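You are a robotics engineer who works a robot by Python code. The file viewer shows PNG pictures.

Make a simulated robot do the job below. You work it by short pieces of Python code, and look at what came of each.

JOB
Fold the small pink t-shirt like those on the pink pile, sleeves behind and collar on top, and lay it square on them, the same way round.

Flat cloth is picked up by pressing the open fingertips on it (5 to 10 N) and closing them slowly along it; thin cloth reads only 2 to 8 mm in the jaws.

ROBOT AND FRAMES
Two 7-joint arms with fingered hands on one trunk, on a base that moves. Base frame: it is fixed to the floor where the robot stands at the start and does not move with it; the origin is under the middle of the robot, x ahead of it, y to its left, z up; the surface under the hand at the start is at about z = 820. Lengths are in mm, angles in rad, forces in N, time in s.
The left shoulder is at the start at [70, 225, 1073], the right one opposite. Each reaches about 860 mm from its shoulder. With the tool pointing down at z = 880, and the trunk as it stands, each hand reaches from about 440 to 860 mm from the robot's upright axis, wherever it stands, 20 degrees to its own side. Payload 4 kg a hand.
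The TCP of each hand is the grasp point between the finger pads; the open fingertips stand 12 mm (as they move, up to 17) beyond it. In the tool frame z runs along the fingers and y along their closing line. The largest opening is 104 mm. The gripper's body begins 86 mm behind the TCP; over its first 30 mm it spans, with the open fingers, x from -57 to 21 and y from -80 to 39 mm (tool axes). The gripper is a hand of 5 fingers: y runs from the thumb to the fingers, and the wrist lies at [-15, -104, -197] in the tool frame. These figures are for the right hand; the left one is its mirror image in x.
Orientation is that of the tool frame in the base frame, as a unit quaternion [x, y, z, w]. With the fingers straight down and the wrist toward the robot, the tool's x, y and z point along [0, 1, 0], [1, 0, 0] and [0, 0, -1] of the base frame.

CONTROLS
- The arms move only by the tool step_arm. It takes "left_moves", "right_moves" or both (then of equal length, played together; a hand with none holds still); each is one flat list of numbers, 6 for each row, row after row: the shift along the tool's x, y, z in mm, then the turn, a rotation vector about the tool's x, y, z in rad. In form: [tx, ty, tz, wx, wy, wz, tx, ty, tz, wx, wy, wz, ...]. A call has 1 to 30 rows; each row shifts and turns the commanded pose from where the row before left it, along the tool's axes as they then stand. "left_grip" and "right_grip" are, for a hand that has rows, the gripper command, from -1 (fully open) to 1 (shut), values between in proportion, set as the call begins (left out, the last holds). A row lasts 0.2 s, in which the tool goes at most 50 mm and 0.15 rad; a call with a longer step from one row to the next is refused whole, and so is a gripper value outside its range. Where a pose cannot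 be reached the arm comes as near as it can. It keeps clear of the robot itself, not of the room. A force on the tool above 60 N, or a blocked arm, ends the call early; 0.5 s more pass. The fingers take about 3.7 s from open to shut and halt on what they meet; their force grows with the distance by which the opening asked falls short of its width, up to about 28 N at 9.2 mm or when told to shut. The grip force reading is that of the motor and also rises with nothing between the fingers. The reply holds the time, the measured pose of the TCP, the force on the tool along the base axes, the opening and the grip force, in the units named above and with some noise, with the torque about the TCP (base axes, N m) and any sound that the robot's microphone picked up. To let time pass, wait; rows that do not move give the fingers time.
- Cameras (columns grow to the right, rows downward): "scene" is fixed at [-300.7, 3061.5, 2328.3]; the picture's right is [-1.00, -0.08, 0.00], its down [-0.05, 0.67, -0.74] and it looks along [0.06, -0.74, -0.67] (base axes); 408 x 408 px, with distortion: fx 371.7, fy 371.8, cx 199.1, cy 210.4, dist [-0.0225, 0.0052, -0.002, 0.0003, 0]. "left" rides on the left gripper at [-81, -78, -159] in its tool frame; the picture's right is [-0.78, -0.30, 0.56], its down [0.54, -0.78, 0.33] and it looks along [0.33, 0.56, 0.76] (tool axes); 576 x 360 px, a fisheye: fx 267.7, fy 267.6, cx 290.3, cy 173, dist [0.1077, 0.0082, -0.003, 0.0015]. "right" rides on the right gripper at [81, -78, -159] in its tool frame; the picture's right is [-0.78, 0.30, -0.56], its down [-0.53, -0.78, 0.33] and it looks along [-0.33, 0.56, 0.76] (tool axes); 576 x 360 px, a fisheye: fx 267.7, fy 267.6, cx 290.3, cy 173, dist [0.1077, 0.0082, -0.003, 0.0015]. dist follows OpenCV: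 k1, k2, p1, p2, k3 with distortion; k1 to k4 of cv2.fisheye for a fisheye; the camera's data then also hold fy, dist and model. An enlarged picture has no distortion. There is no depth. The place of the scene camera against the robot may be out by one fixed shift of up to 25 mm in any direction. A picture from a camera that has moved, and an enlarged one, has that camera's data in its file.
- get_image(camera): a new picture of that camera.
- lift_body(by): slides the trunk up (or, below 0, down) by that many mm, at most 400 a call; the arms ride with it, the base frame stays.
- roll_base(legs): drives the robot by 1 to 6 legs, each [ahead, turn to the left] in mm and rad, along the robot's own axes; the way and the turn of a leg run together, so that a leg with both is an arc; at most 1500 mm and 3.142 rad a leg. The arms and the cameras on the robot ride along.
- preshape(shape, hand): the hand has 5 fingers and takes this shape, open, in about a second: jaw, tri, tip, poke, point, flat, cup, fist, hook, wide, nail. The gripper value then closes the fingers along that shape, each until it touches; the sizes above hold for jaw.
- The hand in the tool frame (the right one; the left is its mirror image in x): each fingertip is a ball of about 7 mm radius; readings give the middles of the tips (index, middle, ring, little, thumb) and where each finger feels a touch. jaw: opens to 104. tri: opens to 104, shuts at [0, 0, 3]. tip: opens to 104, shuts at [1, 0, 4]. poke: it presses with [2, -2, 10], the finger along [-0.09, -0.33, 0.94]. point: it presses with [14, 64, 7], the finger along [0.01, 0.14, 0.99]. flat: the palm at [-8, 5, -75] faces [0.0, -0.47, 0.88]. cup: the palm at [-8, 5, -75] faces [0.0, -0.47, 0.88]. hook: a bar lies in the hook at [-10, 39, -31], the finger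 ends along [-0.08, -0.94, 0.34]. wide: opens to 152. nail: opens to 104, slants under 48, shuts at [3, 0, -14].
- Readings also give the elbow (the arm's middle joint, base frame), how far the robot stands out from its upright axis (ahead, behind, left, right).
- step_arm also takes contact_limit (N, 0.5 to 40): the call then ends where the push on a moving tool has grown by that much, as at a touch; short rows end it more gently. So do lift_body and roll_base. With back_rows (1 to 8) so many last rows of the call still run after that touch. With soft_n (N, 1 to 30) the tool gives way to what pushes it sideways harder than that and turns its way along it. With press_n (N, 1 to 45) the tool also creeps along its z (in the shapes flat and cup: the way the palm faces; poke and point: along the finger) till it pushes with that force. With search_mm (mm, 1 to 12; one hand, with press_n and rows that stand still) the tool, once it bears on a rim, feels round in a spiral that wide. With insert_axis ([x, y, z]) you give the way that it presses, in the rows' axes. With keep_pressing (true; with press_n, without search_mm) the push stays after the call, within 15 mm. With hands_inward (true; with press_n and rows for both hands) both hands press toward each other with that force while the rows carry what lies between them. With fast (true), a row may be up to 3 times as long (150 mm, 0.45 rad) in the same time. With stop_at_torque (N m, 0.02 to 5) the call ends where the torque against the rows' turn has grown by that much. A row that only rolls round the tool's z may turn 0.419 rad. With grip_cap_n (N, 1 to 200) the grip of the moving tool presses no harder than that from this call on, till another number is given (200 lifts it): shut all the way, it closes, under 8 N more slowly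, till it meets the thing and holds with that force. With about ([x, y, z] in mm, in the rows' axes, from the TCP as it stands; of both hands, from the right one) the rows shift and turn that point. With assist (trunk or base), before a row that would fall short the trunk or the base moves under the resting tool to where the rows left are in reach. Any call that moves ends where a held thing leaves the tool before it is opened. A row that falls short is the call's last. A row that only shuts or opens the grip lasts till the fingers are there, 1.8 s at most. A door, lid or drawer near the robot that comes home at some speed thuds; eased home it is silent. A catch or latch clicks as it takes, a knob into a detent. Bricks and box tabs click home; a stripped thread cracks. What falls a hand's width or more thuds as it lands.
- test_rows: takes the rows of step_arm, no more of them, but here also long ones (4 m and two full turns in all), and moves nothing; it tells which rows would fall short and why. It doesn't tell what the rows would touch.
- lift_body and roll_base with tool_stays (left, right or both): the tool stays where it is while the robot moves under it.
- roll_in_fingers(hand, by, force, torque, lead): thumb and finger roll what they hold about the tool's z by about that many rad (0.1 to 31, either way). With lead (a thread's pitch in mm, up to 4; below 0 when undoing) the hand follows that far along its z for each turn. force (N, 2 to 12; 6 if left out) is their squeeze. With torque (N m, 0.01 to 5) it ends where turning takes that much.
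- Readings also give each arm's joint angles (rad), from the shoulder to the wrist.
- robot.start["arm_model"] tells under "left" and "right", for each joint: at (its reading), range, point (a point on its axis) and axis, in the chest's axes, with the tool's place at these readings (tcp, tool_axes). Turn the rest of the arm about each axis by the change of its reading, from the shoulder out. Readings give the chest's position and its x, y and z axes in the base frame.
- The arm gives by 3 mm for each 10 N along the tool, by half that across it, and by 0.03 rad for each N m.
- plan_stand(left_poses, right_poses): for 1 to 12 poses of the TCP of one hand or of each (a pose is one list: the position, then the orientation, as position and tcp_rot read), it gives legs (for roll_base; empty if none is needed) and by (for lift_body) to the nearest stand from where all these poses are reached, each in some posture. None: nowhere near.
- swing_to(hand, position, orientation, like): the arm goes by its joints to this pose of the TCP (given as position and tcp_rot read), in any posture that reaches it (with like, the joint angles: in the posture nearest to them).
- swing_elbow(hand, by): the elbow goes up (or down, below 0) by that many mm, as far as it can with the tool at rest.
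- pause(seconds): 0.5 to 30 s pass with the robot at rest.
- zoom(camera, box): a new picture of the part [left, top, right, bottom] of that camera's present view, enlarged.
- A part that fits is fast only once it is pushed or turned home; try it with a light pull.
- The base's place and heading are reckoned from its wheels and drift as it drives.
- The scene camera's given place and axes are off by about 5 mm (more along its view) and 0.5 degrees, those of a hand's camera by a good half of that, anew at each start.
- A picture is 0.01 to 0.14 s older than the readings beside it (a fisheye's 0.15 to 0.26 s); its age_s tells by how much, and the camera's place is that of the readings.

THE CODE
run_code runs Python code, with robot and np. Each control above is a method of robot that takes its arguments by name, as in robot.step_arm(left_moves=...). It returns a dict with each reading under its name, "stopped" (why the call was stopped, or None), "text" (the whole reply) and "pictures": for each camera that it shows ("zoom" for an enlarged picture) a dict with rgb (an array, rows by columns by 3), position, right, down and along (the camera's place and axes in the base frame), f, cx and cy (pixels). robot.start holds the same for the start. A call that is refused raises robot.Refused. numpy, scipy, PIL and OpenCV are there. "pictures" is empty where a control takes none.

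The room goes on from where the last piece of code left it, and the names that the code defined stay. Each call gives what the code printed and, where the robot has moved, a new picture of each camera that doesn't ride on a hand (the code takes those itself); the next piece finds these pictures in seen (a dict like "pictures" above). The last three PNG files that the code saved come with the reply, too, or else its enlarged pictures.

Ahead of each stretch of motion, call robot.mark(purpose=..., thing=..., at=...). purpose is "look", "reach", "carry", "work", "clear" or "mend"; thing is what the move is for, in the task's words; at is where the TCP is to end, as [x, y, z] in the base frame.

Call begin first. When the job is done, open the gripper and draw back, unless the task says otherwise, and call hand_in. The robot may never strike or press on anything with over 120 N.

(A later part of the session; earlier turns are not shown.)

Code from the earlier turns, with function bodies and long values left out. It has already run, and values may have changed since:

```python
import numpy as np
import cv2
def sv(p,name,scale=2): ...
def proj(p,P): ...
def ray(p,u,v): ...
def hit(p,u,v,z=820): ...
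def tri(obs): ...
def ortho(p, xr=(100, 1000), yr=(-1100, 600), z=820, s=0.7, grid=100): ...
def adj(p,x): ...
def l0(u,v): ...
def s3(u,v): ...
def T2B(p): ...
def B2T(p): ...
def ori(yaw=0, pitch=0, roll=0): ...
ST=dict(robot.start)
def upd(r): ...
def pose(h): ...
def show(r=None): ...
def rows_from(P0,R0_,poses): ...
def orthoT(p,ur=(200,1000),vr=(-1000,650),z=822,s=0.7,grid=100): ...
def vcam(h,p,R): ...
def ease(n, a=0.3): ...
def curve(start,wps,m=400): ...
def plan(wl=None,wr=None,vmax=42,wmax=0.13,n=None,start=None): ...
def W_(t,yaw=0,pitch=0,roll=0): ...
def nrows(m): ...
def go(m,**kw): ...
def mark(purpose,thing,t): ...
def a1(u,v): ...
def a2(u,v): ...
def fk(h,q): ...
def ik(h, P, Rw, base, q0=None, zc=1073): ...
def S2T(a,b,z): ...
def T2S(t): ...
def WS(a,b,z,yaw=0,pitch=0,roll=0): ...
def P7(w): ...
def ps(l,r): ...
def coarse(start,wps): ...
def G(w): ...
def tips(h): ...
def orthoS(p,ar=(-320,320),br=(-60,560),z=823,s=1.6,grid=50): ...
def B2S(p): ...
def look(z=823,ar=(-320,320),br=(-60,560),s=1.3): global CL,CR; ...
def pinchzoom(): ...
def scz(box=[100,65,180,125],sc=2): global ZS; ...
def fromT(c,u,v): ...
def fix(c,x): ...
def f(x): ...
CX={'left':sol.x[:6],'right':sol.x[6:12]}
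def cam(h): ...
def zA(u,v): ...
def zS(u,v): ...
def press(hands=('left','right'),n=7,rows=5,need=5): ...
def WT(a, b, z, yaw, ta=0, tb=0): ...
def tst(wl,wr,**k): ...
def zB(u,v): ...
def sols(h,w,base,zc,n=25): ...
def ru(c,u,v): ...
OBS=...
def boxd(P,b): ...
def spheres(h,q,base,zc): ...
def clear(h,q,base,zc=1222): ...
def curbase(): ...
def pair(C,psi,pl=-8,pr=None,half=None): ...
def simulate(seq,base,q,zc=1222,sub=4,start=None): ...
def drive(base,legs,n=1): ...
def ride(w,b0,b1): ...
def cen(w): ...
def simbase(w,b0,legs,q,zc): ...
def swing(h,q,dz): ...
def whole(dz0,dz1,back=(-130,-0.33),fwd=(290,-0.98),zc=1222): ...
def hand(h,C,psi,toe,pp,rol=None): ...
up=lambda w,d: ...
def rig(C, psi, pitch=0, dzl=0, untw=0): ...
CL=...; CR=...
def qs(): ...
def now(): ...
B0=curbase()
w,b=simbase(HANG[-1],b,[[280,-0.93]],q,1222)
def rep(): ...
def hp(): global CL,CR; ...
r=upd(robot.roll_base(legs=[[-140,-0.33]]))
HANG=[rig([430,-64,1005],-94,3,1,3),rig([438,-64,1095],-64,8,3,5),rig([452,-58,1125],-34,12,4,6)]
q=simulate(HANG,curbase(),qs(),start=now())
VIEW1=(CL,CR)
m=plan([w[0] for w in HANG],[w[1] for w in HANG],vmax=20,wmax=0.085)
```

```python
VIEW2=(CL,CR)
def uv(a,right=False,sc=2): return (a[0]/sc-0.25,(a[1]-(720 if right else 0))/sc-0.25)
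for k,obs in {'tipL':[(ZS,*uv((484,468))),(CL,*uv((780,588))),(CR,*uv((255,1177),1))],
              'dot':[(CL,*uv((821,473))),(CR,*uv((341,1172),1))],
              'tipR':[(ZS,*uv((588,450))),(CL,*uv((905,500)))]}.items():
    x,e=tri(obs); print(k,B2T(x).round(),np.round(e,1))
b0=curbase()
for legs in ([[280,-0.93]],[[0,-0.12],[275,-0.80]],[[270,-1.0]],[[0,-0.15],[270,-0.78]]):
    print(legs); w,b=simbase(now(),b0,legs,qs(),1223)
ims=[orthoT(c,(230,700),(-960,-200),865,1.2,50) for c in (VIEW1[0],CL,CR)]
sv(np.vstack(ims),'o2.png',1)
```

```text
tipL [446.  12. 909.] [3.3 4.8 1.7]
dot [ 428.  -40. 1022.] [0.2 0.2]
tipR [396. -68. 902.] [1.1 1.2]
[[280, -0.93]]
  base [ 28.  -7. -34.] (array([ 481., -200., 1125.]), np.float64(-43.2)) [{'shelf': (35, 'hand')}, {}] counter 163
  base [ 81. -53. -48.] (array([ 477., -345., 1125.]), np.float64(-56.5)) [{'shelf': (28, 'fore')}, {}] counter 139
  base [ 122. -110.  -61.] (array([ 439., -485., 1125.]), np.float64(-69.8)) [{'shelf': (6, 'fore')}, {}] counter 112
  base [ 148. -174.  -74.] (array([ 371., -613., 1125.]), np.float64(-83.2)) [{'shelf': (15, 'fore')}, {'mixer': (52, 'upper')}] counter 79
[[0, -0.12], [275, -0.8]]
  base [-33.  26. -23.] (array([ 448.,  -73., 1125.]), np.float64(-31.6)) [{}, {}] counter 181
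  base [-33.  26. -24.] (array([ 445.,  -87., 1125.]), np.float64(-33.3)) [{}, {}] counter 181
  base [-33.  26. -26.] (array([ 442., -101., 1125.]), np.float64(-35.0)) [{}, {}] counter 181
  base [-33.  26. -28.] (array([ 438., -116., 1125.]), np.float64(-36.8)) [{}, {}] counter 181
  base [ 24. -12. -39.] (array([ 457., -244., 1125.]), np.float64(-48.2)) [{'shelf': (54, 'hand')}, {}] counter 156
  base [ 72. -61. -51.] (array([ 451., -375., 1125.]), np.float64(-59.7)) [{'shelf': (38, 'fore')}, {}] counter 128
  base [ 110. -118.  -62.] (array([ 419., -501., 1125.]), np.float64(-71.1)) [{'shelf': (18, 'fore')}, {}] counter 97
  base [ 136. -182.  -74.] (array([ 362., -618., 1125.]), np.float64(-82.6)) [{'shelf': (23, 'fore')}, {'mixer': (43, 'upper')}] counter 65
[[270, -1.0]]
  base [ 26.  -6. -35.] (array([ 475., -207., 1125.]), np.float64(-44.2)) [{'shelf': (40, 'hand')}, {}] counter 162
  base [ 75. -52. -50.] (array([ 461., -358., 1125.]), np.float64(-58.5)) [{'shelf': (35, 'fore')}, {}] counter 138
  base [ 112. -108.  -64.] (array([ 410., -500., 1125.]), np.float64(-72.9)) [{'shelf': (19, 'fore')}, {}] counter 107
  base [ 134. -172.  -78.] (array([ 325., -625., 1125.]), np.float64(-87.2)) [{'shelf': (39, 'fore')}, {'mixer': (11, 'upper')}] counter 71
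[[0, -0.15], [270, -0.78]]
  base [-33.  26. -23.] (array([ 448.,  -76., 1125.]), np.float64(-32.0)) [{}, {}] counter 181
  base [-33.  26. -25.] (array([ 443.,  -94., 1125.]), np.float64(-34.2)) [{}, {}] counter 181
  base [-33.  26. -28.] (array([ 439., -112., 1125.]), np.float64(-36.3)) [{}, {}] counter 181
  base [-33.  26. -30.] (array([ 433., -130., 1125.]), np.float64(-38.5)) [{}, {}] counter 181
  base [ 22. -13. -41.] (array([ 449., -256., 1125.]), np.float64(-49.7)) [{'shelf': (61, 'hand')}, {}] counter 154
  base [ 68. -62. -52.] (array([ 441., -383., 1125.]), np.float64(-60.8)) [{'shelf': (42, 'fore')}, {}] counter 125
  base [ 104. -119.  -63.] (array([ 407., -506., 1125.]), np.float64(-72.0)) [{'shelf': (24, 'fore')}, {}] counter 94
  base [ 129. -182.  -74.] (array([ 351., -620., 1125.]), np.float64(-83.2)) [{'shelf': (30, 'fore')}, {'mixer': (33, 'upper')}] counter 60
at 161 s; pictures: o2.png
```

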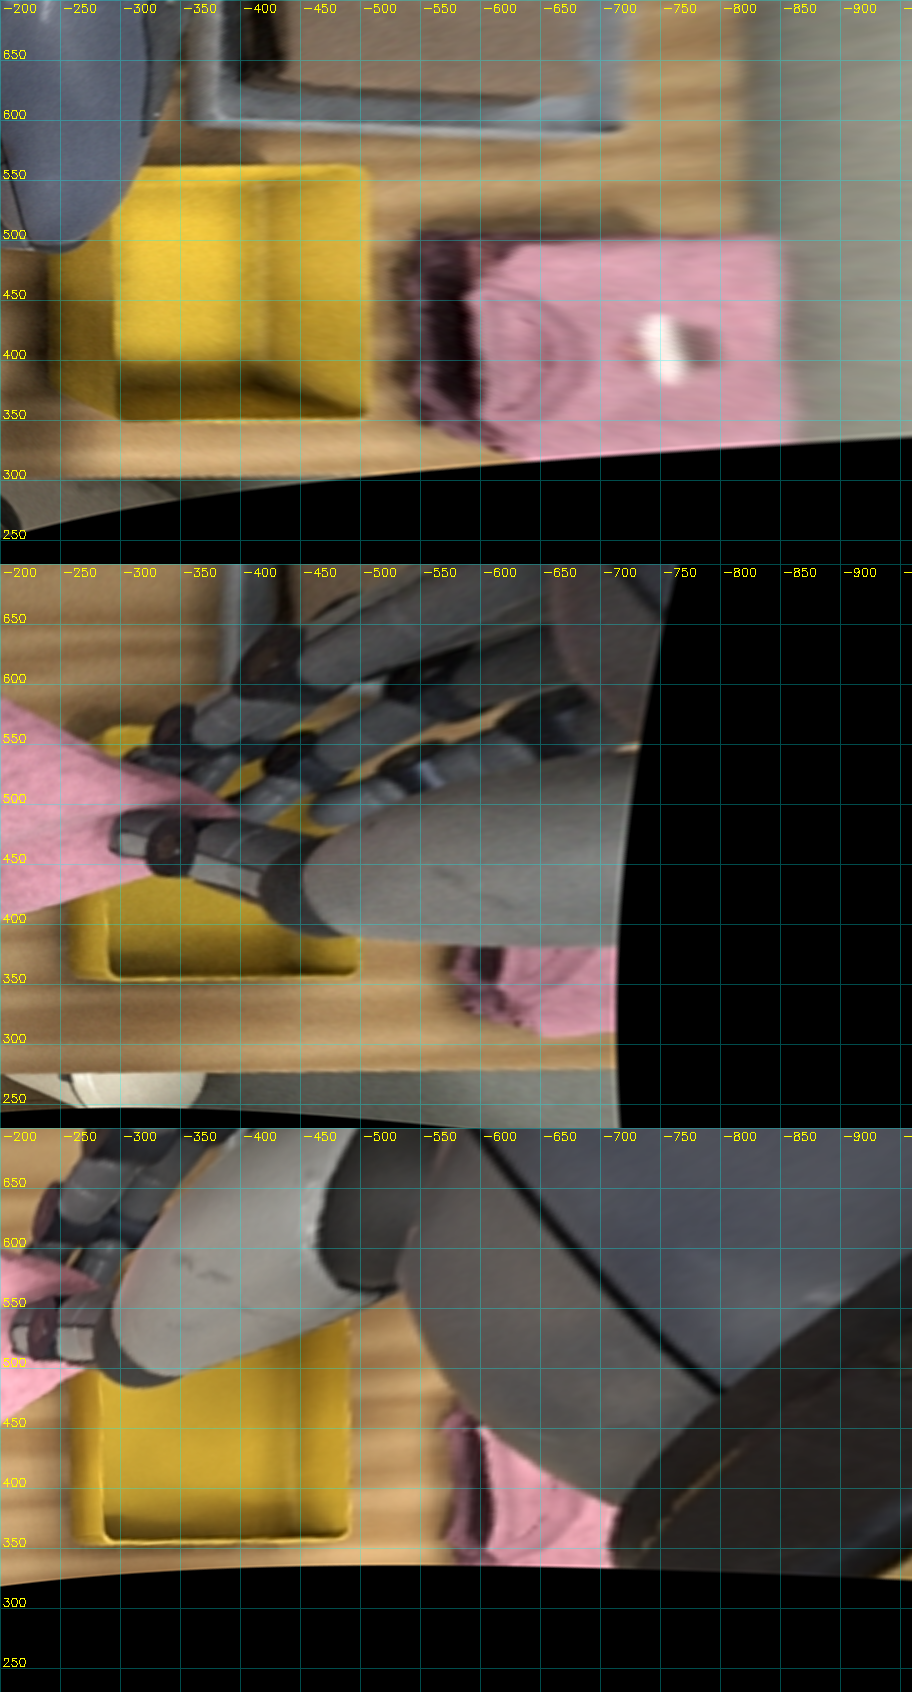

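```python
def overlay(c,segs,sc=2):
    im=cv2.resize(np.ascontiguousarray(c['rgb']),None,fx=sc,fy=sc,interpolation=cv2.INTER_CUBIC)
    for a,b,col in segs:
        for t in np.linspace(0,1,40):
            try:
                p=np.array(proj(c,T2B(np.array(a)*(1-t)+np.array(b)*t))).ravel()[:2]
                cv2.circle(im,(int((p[0]+.25)*sc),int((p[1]+.25)*sc)),2,col,-1)
            except Exception as e: pass
    return im
segs=[((635,200,1219),(635,-900,1219),(255,0,0)),((260,200,820.5),(260,-949,820.5),(0,255,0)),((953,200,820.5),(953,-949,820.5),(0,255,0))]
sv(np.vstack([overlay(CL,segs),overlay(CR,segs)]),'o2.png',1)
q=qs(); q['left']=swing('left',q['left'],-45); print(q['left'].round(2))
for legs in ([[275,-0.95]],[[0,-0.1],[272,-0.82]]):
    print(legs); w,b=simbase(now(),b0,legs,q,1223)
    simulate([rig([392,-640,1090],-87,8,4,6),rig([398,-720,1030],-87,4,4,6),rig([402,-790,955],-87,0,3,4),rig([405,-848,885],-87,0,0,2)],b,q,start=w)
```

```text
[ 0.81  0.43 -0.19  2.19  0.87 -1.96  0.42]
[[275, -0.95]]
  base [ 27.  -6. -35.] (array([ 478., -202., 1125.]), np.float64(-43.5)) [{'shelf': (37, 'hand')}, {}] counter 163
  base [ 79. -52. -48.] (array([ 471., -348., 1125.]), np.float64(-57.1)) [{'shelf': (35, 'hand')}, {}] counter 139
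  base [ 118. -108.  -62.] (array([ 430., -488., 1125.]), np.float64(-70.7)) [{'shelf': (42, 'fore')}, {}] counter 110
  base [ 143. -172.  -75.] (array([ 356., -615., 1125.]), np.float64(-84.3)) [{'shelf': (66, 'fore')}, {'mixer': (38, 'upper')}] counter 77
  left [ 456. -632. 1088.] [ 0.76  0.46 -0.19  2.05  0.85 -1.88  0.32] err 0 elb [ 573. -358. 1020.] wr [ 507. -522. 1276.] {'shelf': (55, 'fore')}
  right [ 328. -648. 1092.] [ 1.82  0.33 -1.65  1.9   1.11 -1.25  1.49] err 0 elb [ -66. -618. 1298.] wr [ 240. -565. 1280.] {'mixer': (40, 'upper')}
  left [ 462. -712. 1028.] [ 0.81  0.39 -0.31  1.7   0.74 -1.68  0.18] err 0 elb [ 552. -381. 1022.] wr [ 514. -616. 1223.] {'shelf': (57, 'fore')}
  right [ 334. -728. 1032.] [ 1.68  0.32 -1.7   1.61  1.13 -1.07  1.26] err 0 elb [ -61. -625. 1255.] wr [ 247. -659. 1226.] {'mixer': (55, 'upper')}
  left [ 466. -782.  953.] [ 0.89  0.28 -0.4   1.27  0.68 -1.46  0.04] err 0 elb [ 524. -413. 1034.] wr [ 519. -700. 1154.] {'shelf': (67, 'fore')}
  right [ 338. -798.  957.] [ 1.52  0.24 -1.71  1.22  1.26 -0.89  0.91] err 0 elb [ -33. -625. 1204.] wr [ 249. -745. 1155.] {'mixer': (65, 'upper'), 'wall': (66, 'hand')}
  left [ 469. -840.  885.] [ 1.    0.15 -0.42  0.78  0.67 -1.18 -0.15] err 0 elb [ 490. -449. 1061.] wr [ 522. -758. 1086.] {'wall': (30, 'hand')}
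  right [ 341. -856.  885.] [ 1.36  0.07 -1.65  0.73  1.41 -0.76  0.48] err 0 elb [  20. -610. 1152.] wr [ 251. -806. 1084.] {'wall': (7, 'hand')}
[[0, -0.1], [272, -0.82]]
  base [-33.  26. -22.] (array([ 449.,  -70., 1125.]), np.float64(-31.3)) [{}, {}] counter 181
  base [-33.  26. -24.] (array([ 446.,  -82., 1125.]), np.float64(-32.8)) [{}, {}] counter 181
  base [-33.  26. -25.] (array([ 443.,  -94., 1125.]), np.float64(-34.2)) [{}, {}] counter 181
  base [-33.  26. -27.] (array([ 440., -106., 1125.]), np.float64(-35.6)) [{}, {}] counter 181
  base [ 24. -11. -39.] (array([ 461., -236., 1125.]), np.float64(-47.4)) [{'shelf': (52, 'hand')}, {}] counter 157
  base [ 72. -59. -50.] (array([ 454., -368., 1125.]), np.float64(-59.1)) [{'shelf': (51, 'hand')}, {}] counter 130
  base [ 110. -115.  -62.] (array([ 421., -496., 1125.]), np.float64(-70.9)) [{'shelf': (49, 'fore')}, {}] counter 100
  base [ 136. -178.  -74.] (array([ 362., -614., 1125.]), np.float64(-82.6)) [{'shelf': (65, 'fore')}, {'mixer': (43, 'upper')}] counter 68
  left [ 456. -632. 1088.] [ 0.77  0.45 -0.2   2.04  0.85 -1.87  0.31] err 0 elb [ 568. -355. 1021.] wr [ 507. -522. 1276.] {'shelf': (57, 'fore')}
  right [ 328. -648. 1092.] [ 1.82  0.34 -1.65  1.92  1.11 -1.27  1.52] err 0 elb [ -64. -629. 1299.] wr [ 240. -565. 1280.] {'mixer': (45, 'upper')}
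  left [ 462. -712. 1028.] [ 0.82  0.37 -0.33  1.68  0.75 -1.68  0.17] err 0 elb [ 547. -379. 1024.] wr [ 514. -616. 1223.] {'shelf': (58, 'fore')}
  right [ 334. -728. 1032.] [ 1.69  0.35 -1.71  1.64  1.12 -1.08  1.29] err 0 elb [ -62. -637. 1256.] wr [ 247. -659. 1226.] {'mixer': (56, 'upper')}
  left [ 466. -782.  953.] [ 0.9   0.26 -0.41  1.25  0.69 -1.46  0.02] err 0 elb [ 519. -412. 1036.] wr [ 519. -700. 1154.] {'shelf': (68, 'fore')}
  right [ 338. -798.  957.] [ 1.53  0.27 -1.72  1.26  1.24 -0.9   0.96] err 0 elb [ -37. -637. 1206.] wr [ 249. -745. 1155.] {'mixer': (63, 'upper'), 'wall': (66, 'hand')}
  left [ 469. -840.  885.] [ 1.02  0.13 -0.44  0.75  0.68 -1.17 -0.17] err 0 elb [ 485. -450. 1065.] wr [ 522. -758. 1086.] {'wall': (30, 'hand')}
  right [ 341. -856.  885.] [ 1.37  0.12 -1.67  0.81  1.38 -0.76  0.56] err 0 elb [  10. -624. 1155.] wr [ 251. -806. 1084.] {'wall': (7, 'hand')}
at 161 s; pictures: o2.png
```

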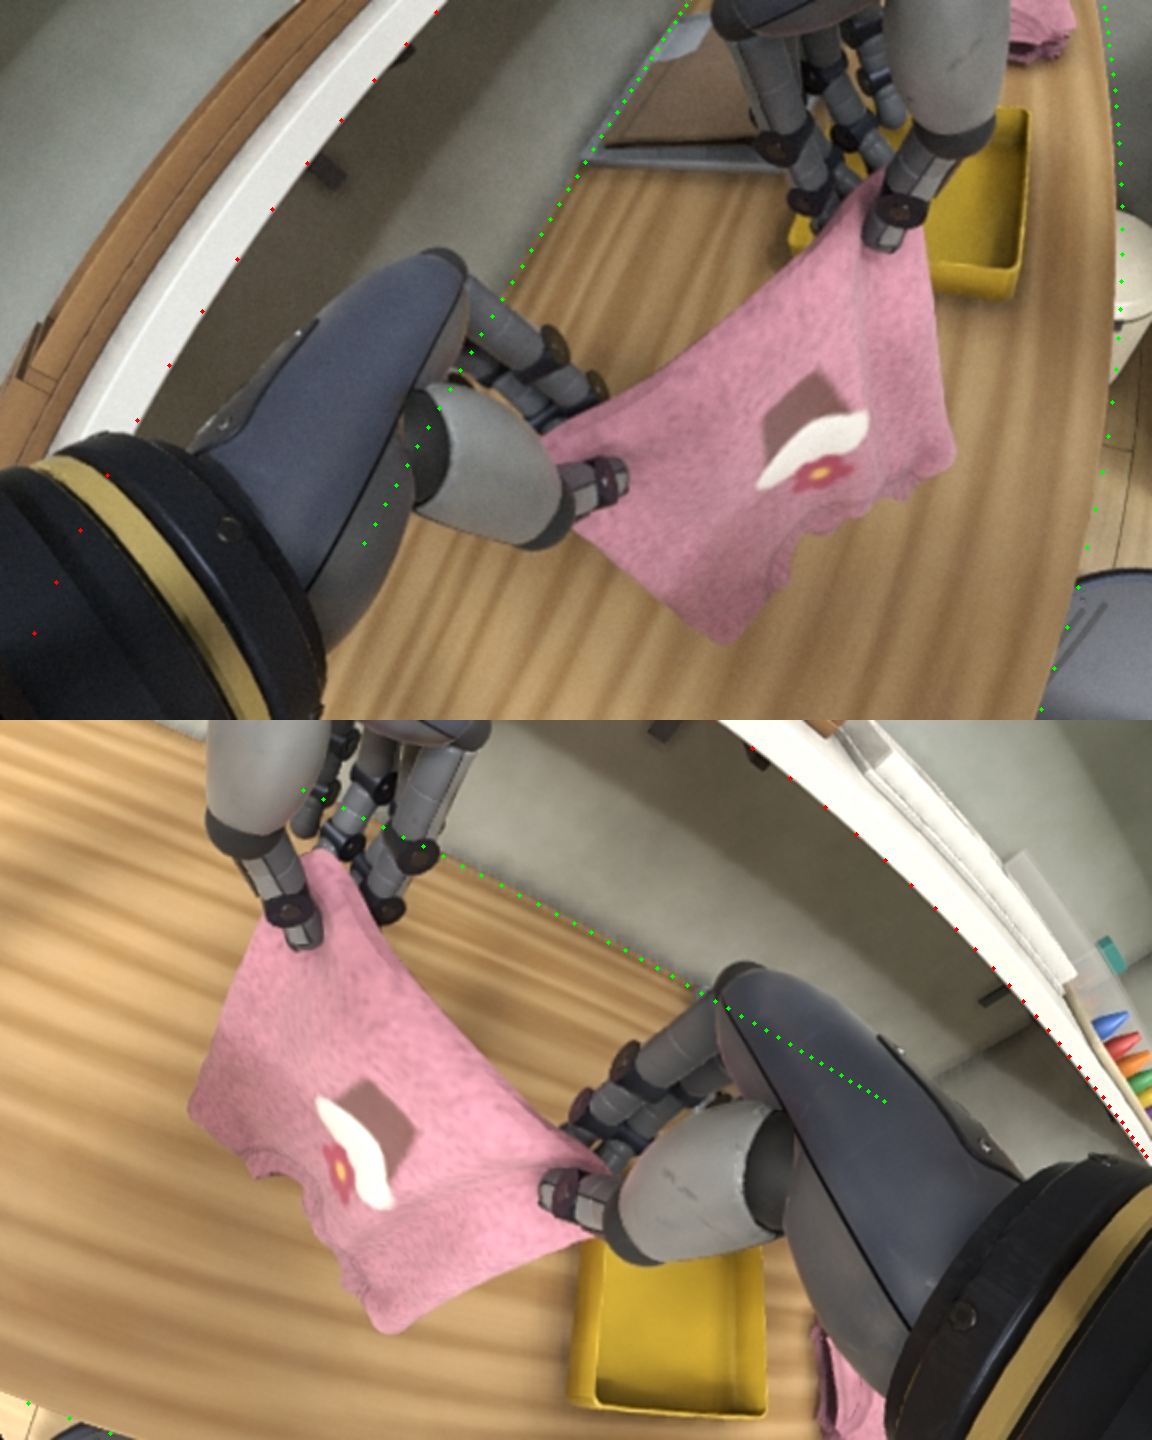

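```python
mark('carry','folded pink t-shirt',[406,-850,880])
r=upd(robot.swing_elbow(hand='left',by=-45)); show(r); rep()
legs=[[282,-0.94]]
w,b=simbase(now(),curbase(),legs,qs(),1223)
worst=min([v[0] for bb in drive(curbase(),legs,12) for h in('left','right') for v in clear(h,ST[h+'_joint angles'],bb,1223).values()]); print('worst',worst)
if worst>22:
    r=upd(robot.roll_base(legs=legs)); show(r); rep()
    hp()
    ims=[orthoT(c,(230,620),(-980,-480),860,1.8,50) for c in (CL,CR)]
    sv(np.vstack(ims),'o2.png',1)
```

```text
left T [ 483.2   -2.8 1122.7] z [ 0.   -0.17 -0.99] y [ 0.73 -0.68  0.12] F [-1.6 -0.5  0.2] w 0.0 gf 14.0 elb [ 377.  252. 1029.]
right T [ 419.1 -114.1 1127.1] z [ 0.13  0.07 -0.99] y [ 0.98 -0.15  0.11] F [ 0.8  2.9 -1.1] w 0.0 gf 13.8 elb [ 185. -419. 1324.]
t 161.4 base [-21.4, 36.4, -0.755] chest [-22.4, 35.6, 1222.2]
base [-33.6  25.6 -21.1] zc 1222.2 C (array([ 451.,  -58., 1125.]), np.float64(-29.9))
left [0.808, 0.435, -0.197, 2.187, 0.876, -1.951, 0.422] [ 377.  252. 1029.] {}
right [1.906, 0.4, -1.611, 2.073, 1.126, -1.36, 1.581] [ 185. -419. 1324.] {}
  base [ 29.  -7. -35.] (array([ 480., -202., 1125.]), np.float64(-43.4)) [{'shelf': (35, 'hand')}, {}] counter 162
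  base [ 82. -54. -48.] (array([ 476., -348., 1125.]), np.float64(-56.9)) [{'shelf': (30, 'hand')}, {}] counter 139
  base [ 122. -111.  -61.] (array([ 437., -489., 1125.]), np.float64(-70.3)) [{'shelf': (35, 'fore')}, {}] counter 111
  base [ 148. -176.  -75.] (array([ 366., -617., 1125.]), np.float64(-83.8)) [{'shelf': (57, 'fore')}, {'mixer': (48, 'upper')}] counter 78
worst 28
STOPPED: stopped in leg 1: the robot was blocked (the scanner: something stands in the base's way); the commanded pose is now the measured one
left T [ 455.  -595.7 1122.8] z [-0.13 -0.11 -0.99] y [-0.07 -0.99  0.12] F [-1.3  0.2  0.1] w 0.0 gf 13.9 elb [ 588. -353. 1030.]
right T [ 328.3 -615.2 1127.5] z [ 0.14 -0.05 -0.99] y [ 0.5  -0.86  0.11] F [ 1.1  0.4 -0.1] w 0.0 gf 14.3 elb [ -57. -624. 1324.]
t 168.5 base [76.2, -220.0, -1.655] chest [74.9, -219.8, 1222.2]
base [ 153.7 -174.9  -72.6] zc 1222.2 C (array([ 392., -605., 1125.]), np.float64(-81.3))
left [0.812, 0.438, -0.202, 2.187, 0.876, -1.951, 0.426] [ 588. -353. 1030.] {'shelf': (42, 'fore')}
right [1.906, 0.4, -1.609, 2.075, 1.126, -1.36, 1.58] [ -57. -624. 1324.] {'mixer': (69, 'upper')}
at 169 s; pictures: scene, hands.png, o2.png
```

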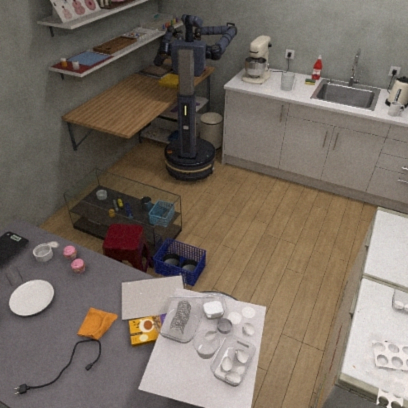

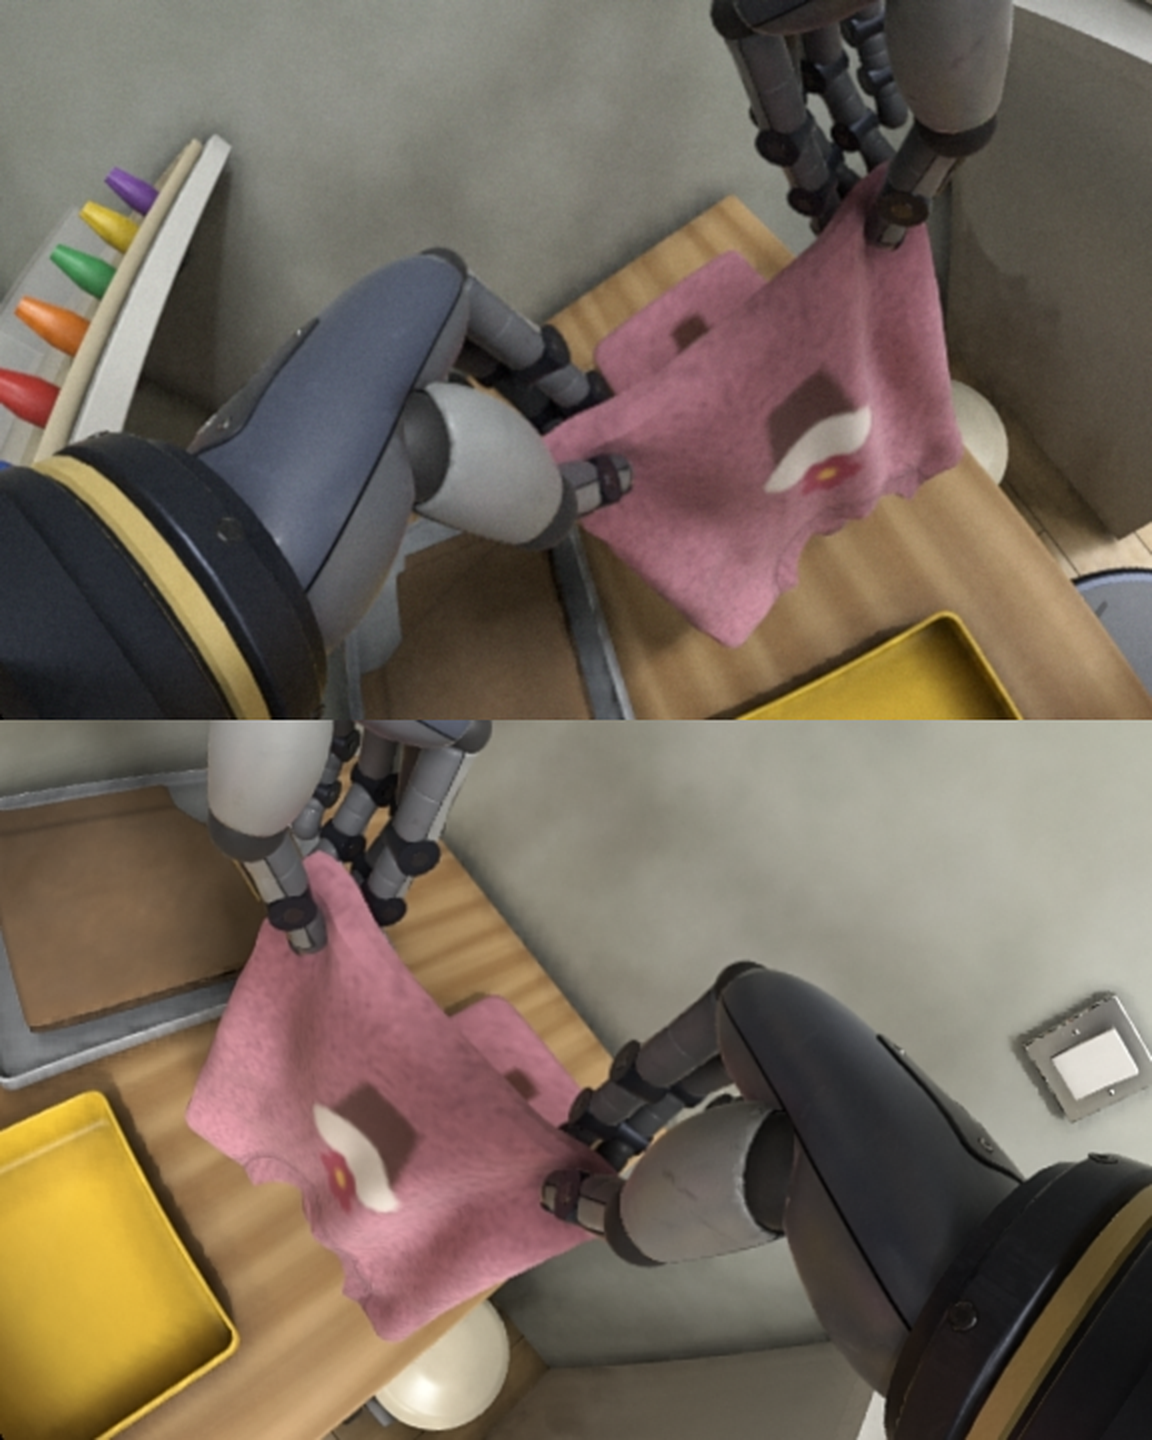

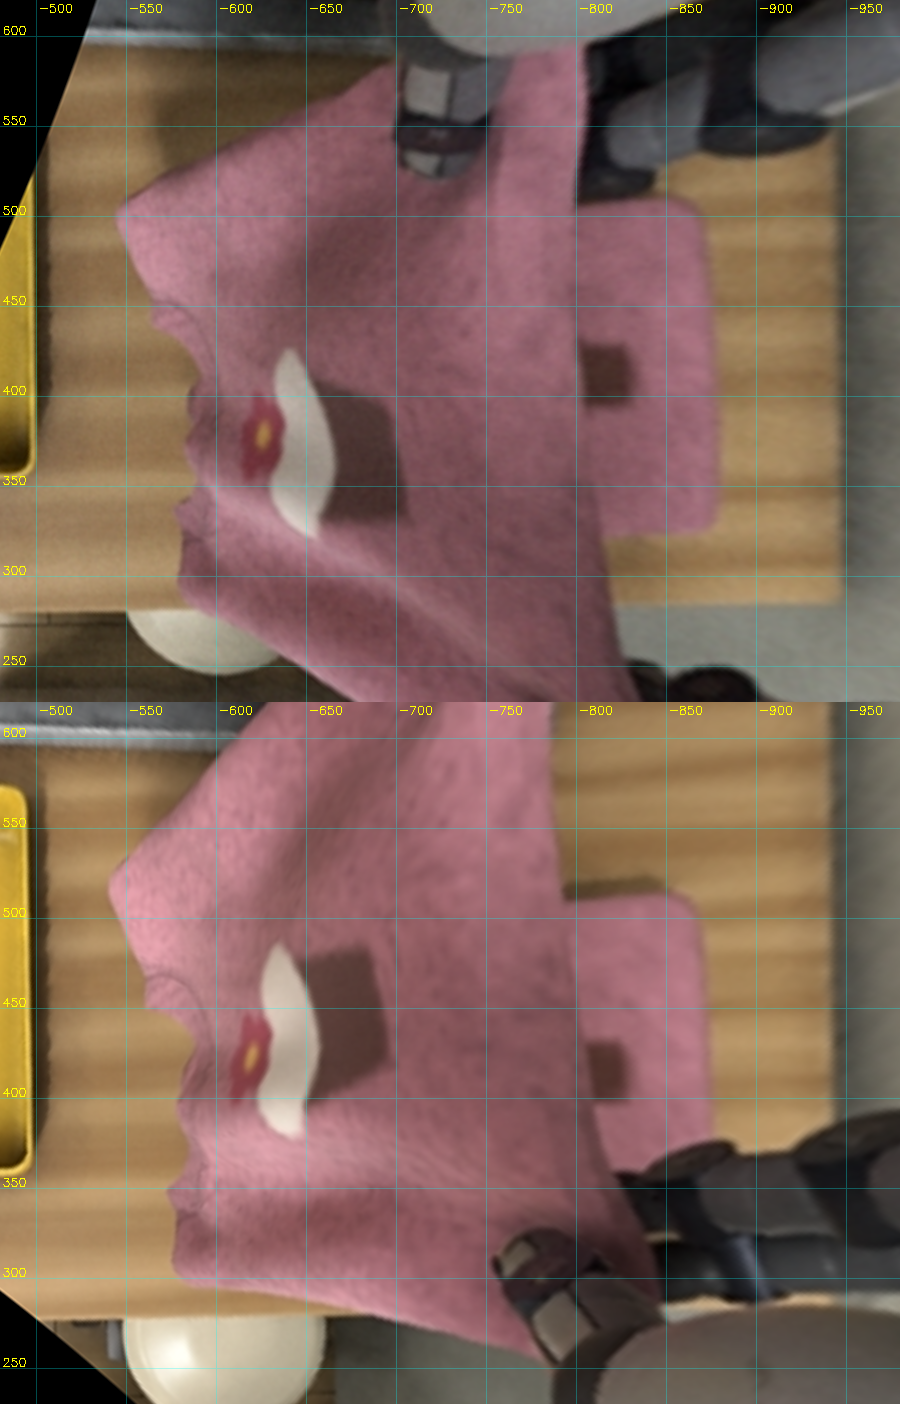

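```python
VIEW3=(CL,CR)
print(r['text'][:400])
for h,c in zip('LR',VIEW3): print(h,B2T(c['position']).round())
print('table corner',B2T(hit(CL,*uv((731,197)),820.5)).round())
print('table/wall',B2T(hit(CL,*uv((545,316)),820.5)).round(),B2T(hit(CR,*uv((450,843),1),820.5)).round(),B2T(hit(CR,*uv((610,1050),1),820.5)).round())
x,e=tri([(CL,*uv((946,613))),(CR,*uv((239,1341),1))]); print('tray corner',B2T(x).round(),e)
ZL=fix(robot.zoom(camera='left',box=[270,90,414,210])['pictures']['zoom'],CX['left'])
ZR=fix(robot.zoom(camera='right',box=[190,110,334,230])['pictures']['zoom'],CX['right'])
print(ZL['rgb'].shape)
sv(np.vstack([ZL['rgb'],ZR['rgb']]),'z2.png',2)
ims=[orthoT(c,(290,540),(-920,-760),860,4,20) for c in (ZL,ZR)]
sv(np.hstack(ims),'o2.png',1)
```

```text
time: 168.5
left_position: [196.2, -723.5, 1122.8]
left_tcp_rot: [0.97, -0.23, -0.072, 0.043]
left_wrist_force: [-1.1, 0.7, 0.1]
left_wrist_torque: [-0.26, 0.09, -0.13]
left_gripper_width: 0.0
left_finger_force: 13.9
left_shape: jaw
left_fingertips: [[-7.5, 6.2, 5.1], [11.1, 3.8, 5.7], [27.9, 0.4, 1.5], [42.7, 1.5, -12.2], [-0.8, -13.8, 2.8]]
left_joint angles: [0.812, 0.438, -0.202, 2.187, 0.876,
L [ 404. -492. 1281.]
R [ 338. -501. 1279.]
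table corner [ 278. -985.  820.]
table/wall [ 557. -995.  820.] [ 771. -991.  820.] [ 403. -990.  820.]
tray corner [ 361. -496.  864.] [np.float64(0.36961996290948107), np.float64(0.3698012445285367)]
(576, 576, 3)
at 169 s; pictures: o2.png
```

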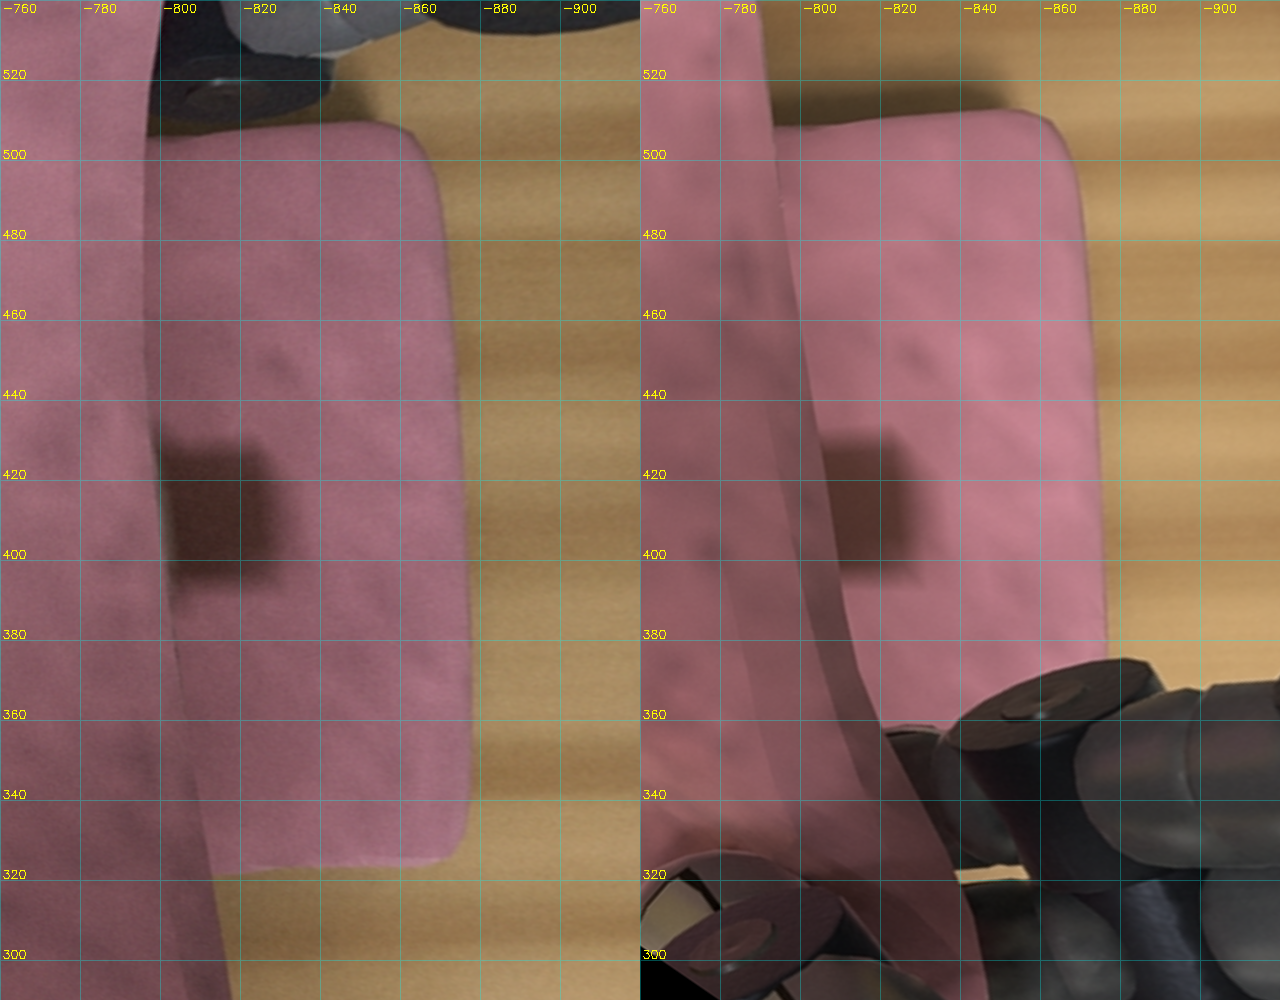

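```python
OBS['wall']=((-2000,-1200,0),(1000,-985,2500))
c=VIEW1[0]; im=cv2.resize(np.ascontiguousarray(c['rgb'][0:160,60:300]),None,fx=6,fy=6,interpolation=cv2.INTER_CUBIC); sv(im,'v1.png',1)
psiP=-86.2; dP=np.array([np.cos(np.radians(psiP)),np.sin(np.radians(psiP)),0]); CT=np.array([417,-858,870.])
def lay(s,z,pitch,dzl=0,untw=0): 
    C=CT-dP*s; C[2]=z; return rig(C,psiP,pitch,dzl,untw)
LAY=[lay(183,1078,10,4,6),lay(123,1030,6,4,6),lay(68,972,2,3,5),lay(28,915,-2,1,4),lay(0,872,-5,0,3)]
print(tst([w[0] for w in LAY],[w[1] for w in LAY]))
for zc in(1222,1170,1120):
    print(zc); q=qs()
    simulate(LAY,curbase(),q,zc=zc,start=[(p+[0,0,zc-1222],R) for p,R in now()])
```

```text
['every row is in reach']
1222
  left [ 468. -667. 1076.] [ 0.8   0.4  -0.29  1.93  0.78 -1.75  0.28] err 0 elb [ 578. -359. 1022.] wr [ 518. -550. 1260.] {'shelf': (44, 'fore')}
  right [ 341. -684. 1080.] [ 1.79  0.41 -1.69  1.87  1.05 -1.21  1.44] err 0 elb [ -56. -632. 1288.] wr [ 251. -596. 1265.] {'mixer': (64, 'upper')}
  left [ 472. -726. 1028.] [ 0.85  0.33 -0.38  1.63  0.72 -1.61  0.18] err 0 elb [ 560. -381. 1028.] wr [ 523. -623. 1219.] {'shelf': (50, 'fore')}
  right [ 345. -744. 1032.] [ 1.69  0.4  -1.72  1.64  1.09 -1.05  1.26] err 0 elb [ -51. -637. 1255.] wr [ 256. -669. 1223.] {'mixer': (65, 'upper')}
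  left [ 476. -781.  970.] [ 0.92  0.24 -0.44  1.28  0.68 -1.45  0.06] err 0 elb [ 537. -408. 1041.] wr [ 527. -691. 1168.] {'shelf': (58, 'fore')}
  right [ 349. -799.  974.] [ 1.57  0.33 -1.73  1.34  1.2  -0.91  1.01] err 0 elb [ -30. -639. 1218.] wr [ 260. -739. 1170.] {}
  left [ 479. -821.  914.] [ 1.02  0.14 -0.47  0.87  0.67 -1.29 -0.07] err 0 elb [ 510. -440. 1066.] wr [ 531. -745. 1118.] {'shelf': (66, 'fore')}
  right [ 352. -839.  916.] [ 1.44  0.23 -1.69  0.99  1.37 -0.83  0.7 ] err 0 elb [   4. -633. 1177.] wr [ 262. -794. 1116.] {'wall': (58, 'hand')}
  left [ 481. -849.  872.] [ 1.29 -0.04 -0.42  0.13  0.7  -1.   -0.34] err 1 elb [ 464. -488. 1148.] wr [ 533. -783. 1079.] {'wall': (52, 'hand')}
  right [ 353. -867.  872.] [ 1.33  0.06 -1.59  0.58  1.53 -0.82  0.33] err 0 elb [  55. -616. 1144.] wr [ 264. -834. 1075.] {'wall': (27, 'hand')}
1170
  left [ 468. -667. 1076.] [ 0.94  0.39 -0.29  1.89  0.82 -1.85  0.31] err 0 elb [ 580. -386. 1003.] wr [ 518. -550. 1260.] {'shelf': (48, 'fore'), 'tray': (61, 'upper')}
  right [ 341. -684. 1080.] [ 1.87  0.41 -1.62  1.84  1.17 -1.26  1.37] err 0 elb [ -58. -626. 1260.] wr [ 251. -596. 1265.] {'mixer': (62, 'upper')}
  left [ 472. -726. 1028.] [ 0.96  0.33 -0.37  1.62  0.75 -1.71  0.21] err 0 elb [ 564. -402. 1005.] wr [ 523. -623. 1219.] {'shelf': (50, 'fore')}
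  right [ 345. -744. 1032.] [ 1.76  0.4  -1.65  1.62  1.19 -1.12  1.2 ] err 0 elb [ -53. -634. 1226.] wr [ 256. -669. 1223.] {'mixer': (64, 'upper')}
  left [ 476. -781.  970.] [ 1.01  0.24 -0.43  1.29  0.71 -1.55  0.1 ] err 0 elb [ 542. -422. 1013.] wr [ 527. -691. 1168.] {'shelf': (59, 'fore')}
  right [ 349. -799.  974.] [ 1.63  0.34 -1.67  1.35  1.27 -0.99  0.97] err 0 elb [ -34. -639. 1188.] wr [ 260. -739. 1170.] {}
  left [ 479. -821.  914.] [ 1.08  0.15 -0.47  0.93  0.69 -1.39 -0.02] err 0 elb [ 517. -447. 1033.] wr [ 531. -745. 1118.] {'shelf': (66, 'fore')}
  right [ 352. -839.  916.] [ 1.51  0.25 -1.64  1.05  1.39 -0.92  0.7 ] err 0 elb [  -3. -637. 1149.] wr [ 262. -794. 1116.] {'wall': (58, 'hand')}
  left [ 481. -849.  872.] [ 1.23  0.03 -0.48  0.45  0.7  -1.2  -0.19] err 0 elb [ 485. -477. 1077.] wr [ 534. -784. 1079.] {'wall': (52, 'hand')}
  right [ 353. -867.  872.] [ 1.41  0.12 -1.58  0.7   1.51 -0.9   0.41] err 0 elb [  38. -626. 1119.] wr [ 264. -834. 1075.] {'wall': (27, 'hand')}
1120
  left [ 468. -667. 1076.] [ 1.08  0.36 -0.28  1.84  0.86 -1.93  0.34] err 0 elb [ 581. -410.  990.] wr [ 518. -550. 1260.] {'shelf': (49, 'fore'), 'tray': (22, 'upper'), 'table': (63, 'upper')}
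  right [ 341. -684. 1080.] [ 1.94  0.4  -1.55  1.78  1.28 -1.31  1.29] err 0 elb [ -57. -619. 1232.] wr [ 251. -596. 1265.] {'mixer': (62, 'upper')}
  left [ 472. -726. 1028.] [ 1.08  0.31 -0.37  1.58  0.79 -1.79  0.23] err 0 elb [ 566. -420.  987.] wr [ 523. -623. 1219.] {'shelf': (52, 'fore'), 'tray': (63, 'upper')}
  right [ 345. -744. 1032.] [ 1.82  0.39 -1.59  1.59  1.28 -1.19  1.13] err 0 elb [ -51. -630. 1197.] wr [ 256. -669. 1223.] {'mixer': (66, 'upper')}
  left [ 476. -781.  970.] [ 1.11  0.24 -0.43  1.28  0.74 -1.63  0.12] err 0 elb [ 545. -436.  992.] wr [ 527. -691. 1168.] {'shelf': (59, 'fore'), 'tray': (63, 'upper')}
  right [ 349. -799.  974.] [ 1.7   0.34 -1.61  1.34  1.33 -1.08  0.92] err 0 elb [ -33. -637. 1159.] wr [ 260. -739. 1170.] {}
  left [ 479. -821.  914.] [ 1.16  0.16 -0.47  0.95  0.71 -1.47  0.01] err 0 elb [ 522. -455. 1006.] wr [ 531. -745. 1118.] {'shelf': (66, 'fore'), 'tray': (70, 'upper')}
  right [ 352. -839.  916.] [ 1.58  0.26 -1.6   1.06  1.42 -1.    0.69] err 0 elb [  -6. -638. 1122.] wr [ 262. -794. 1116.] {'wall': (58, 'hand')}
  left [ 481. -849.  872.] [ 1.27  0.05 -0.49  0.54  0.71 -1.31 -0.13] err 0 elb [ 493. -478. 1041.] wr [ 534. -784. 1079.] {'wall': (52, 'hand')}
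  right [ 353. -867.  872.] [ 1.49  0.15 -1.55  0.76  1.51 -0.98  0.45] err 0 elb [  30. -631. 1093.] wr [ 264. -834. 1075.] {'wall': (27, 'hand')}
at 169 s; pictures: scene, v1.png
```

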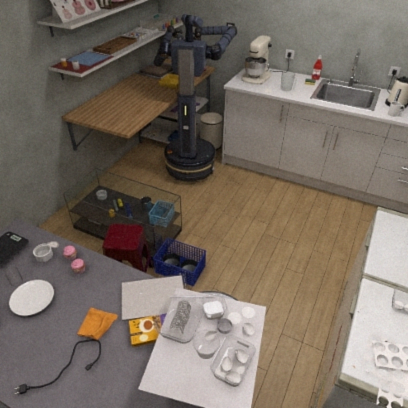

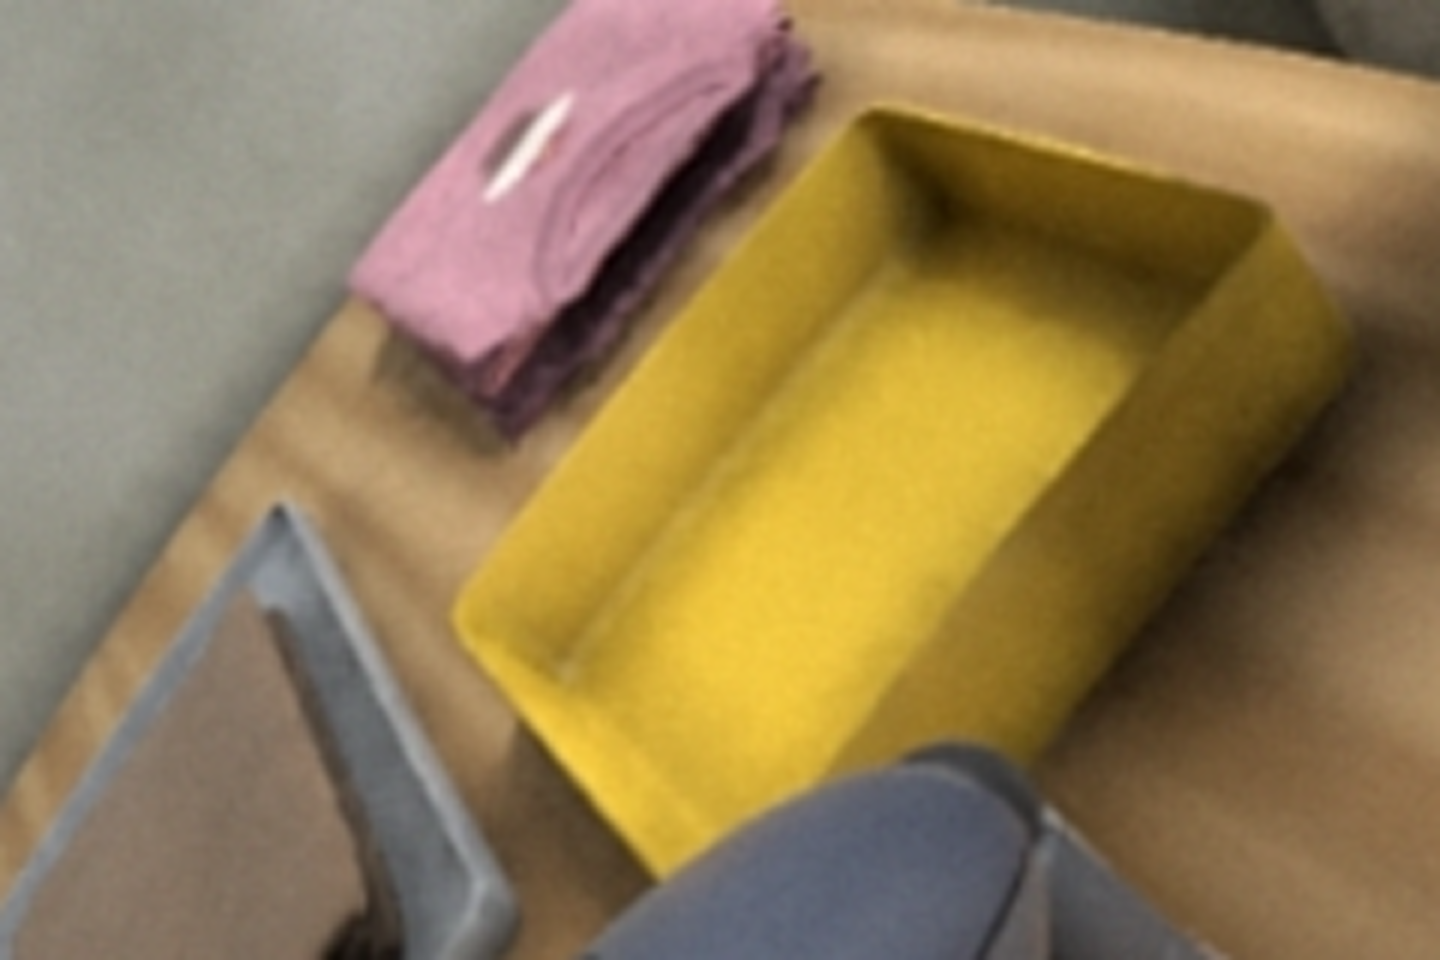

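```python
CT=np.array([417,-855,870.])
def lay(s,z,pl,pr,dzl=0,untw=0,du=0,dpsi=0):
    C=CT-dP*s+[du,0,0]; C[2]=z
    a=rig(C,psiP+dpsi,pl,dzl,untw)[0]; b=rig(C,psiP+dpsi,pr,dzl,untw)[1]; f=T2B(dP)*dzl/2
    return [(a[0]+f,a[1]),(b[0]-f,b[1])]
mark('carry','folded pink t-shirt onto the pink pile',CT)
r=upd(robot.lift_body(by=-44)); show(r)
LAY=[lay(182,1076,10,10,8,6),lay(125,1030,8,6,7,6)]
t=tst([w[0] for w in LAY],[w[1] for w in LAY]); print(t)
if 'every row is in reach' in t[0]:
    m=plan([w[0] for w in LAY],[w[1] for w in LAY],vmax=14); print(nrows(m)); go(m); rep()
    hp(); VIEW4=(CL,CR)
    ims=[orthoT(c,(270,560),(-940,-560),855,2.4,25) for c in (CL,CR)]
    sv(np.vstack(ims),'o2.png',1)
    scz([160,50,220,100])
```

```text
left T [ 454.5 -595.5 1079.4] z [-0.13 -0.11 -0.99] y [-0.07 -0.99  0.12] F [-0.6  0.5  0.6] w 0.0 gf 14.1 elb [ 588. -353.  986.]
right T [ 328.6 -614.5 1084.6] z [ 0.14 -0.05 -0.99] y [ 0.5  -0.86  0.11] F [ 1.3  0.6 -1. ] w 0.0 gf 13.8 elb [ -57. -624. 1280.]
t 169.9 base [76.2, -220.1, -1.655] chest [74.9, -219.5, 1178.3]
['every row is in reach']
15
left T [ 473.3 -724.8 1025.7] z [-0.14 -0.04 -0.99] y [-0.09 -1.    0.05] F [-0.7  2.1  1.1] w 0.0 gf 14.2 elb [ 594. -381. 1022.]
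right T [ 345.4 -736.1 1032.8] z [ 0.13  0.05 -0.99] y [ 0.48 -0.87  0.02] F [ 1.   1.  -0.3] w 0.0 gf 14.4 elb [ -54. -635. 1232.]
t 173.6 base [76.2, -220.0, -1.655] chest [75.0, -219.8, 1177.9]
base [ 153.7 -174.9  -72.6] zc 1177.9 C (array([ 409., -730., 1029.]), np.float64(-85.0))
left [0.972, 0.445, -0.501, 1.655, 0.86, -1.573, 0.284] [ 594. -381. 1022.] {'shelf': (49, 'fore')}
right [1.751, 0.401, -1.662, 1.655, 1.173, -1.124, 1.229] [ -54. -635. 1232.] {'mixer': (68, 'upper')}
at 174 s; pictures: scene, hands.png, o2.png, sz.png
```

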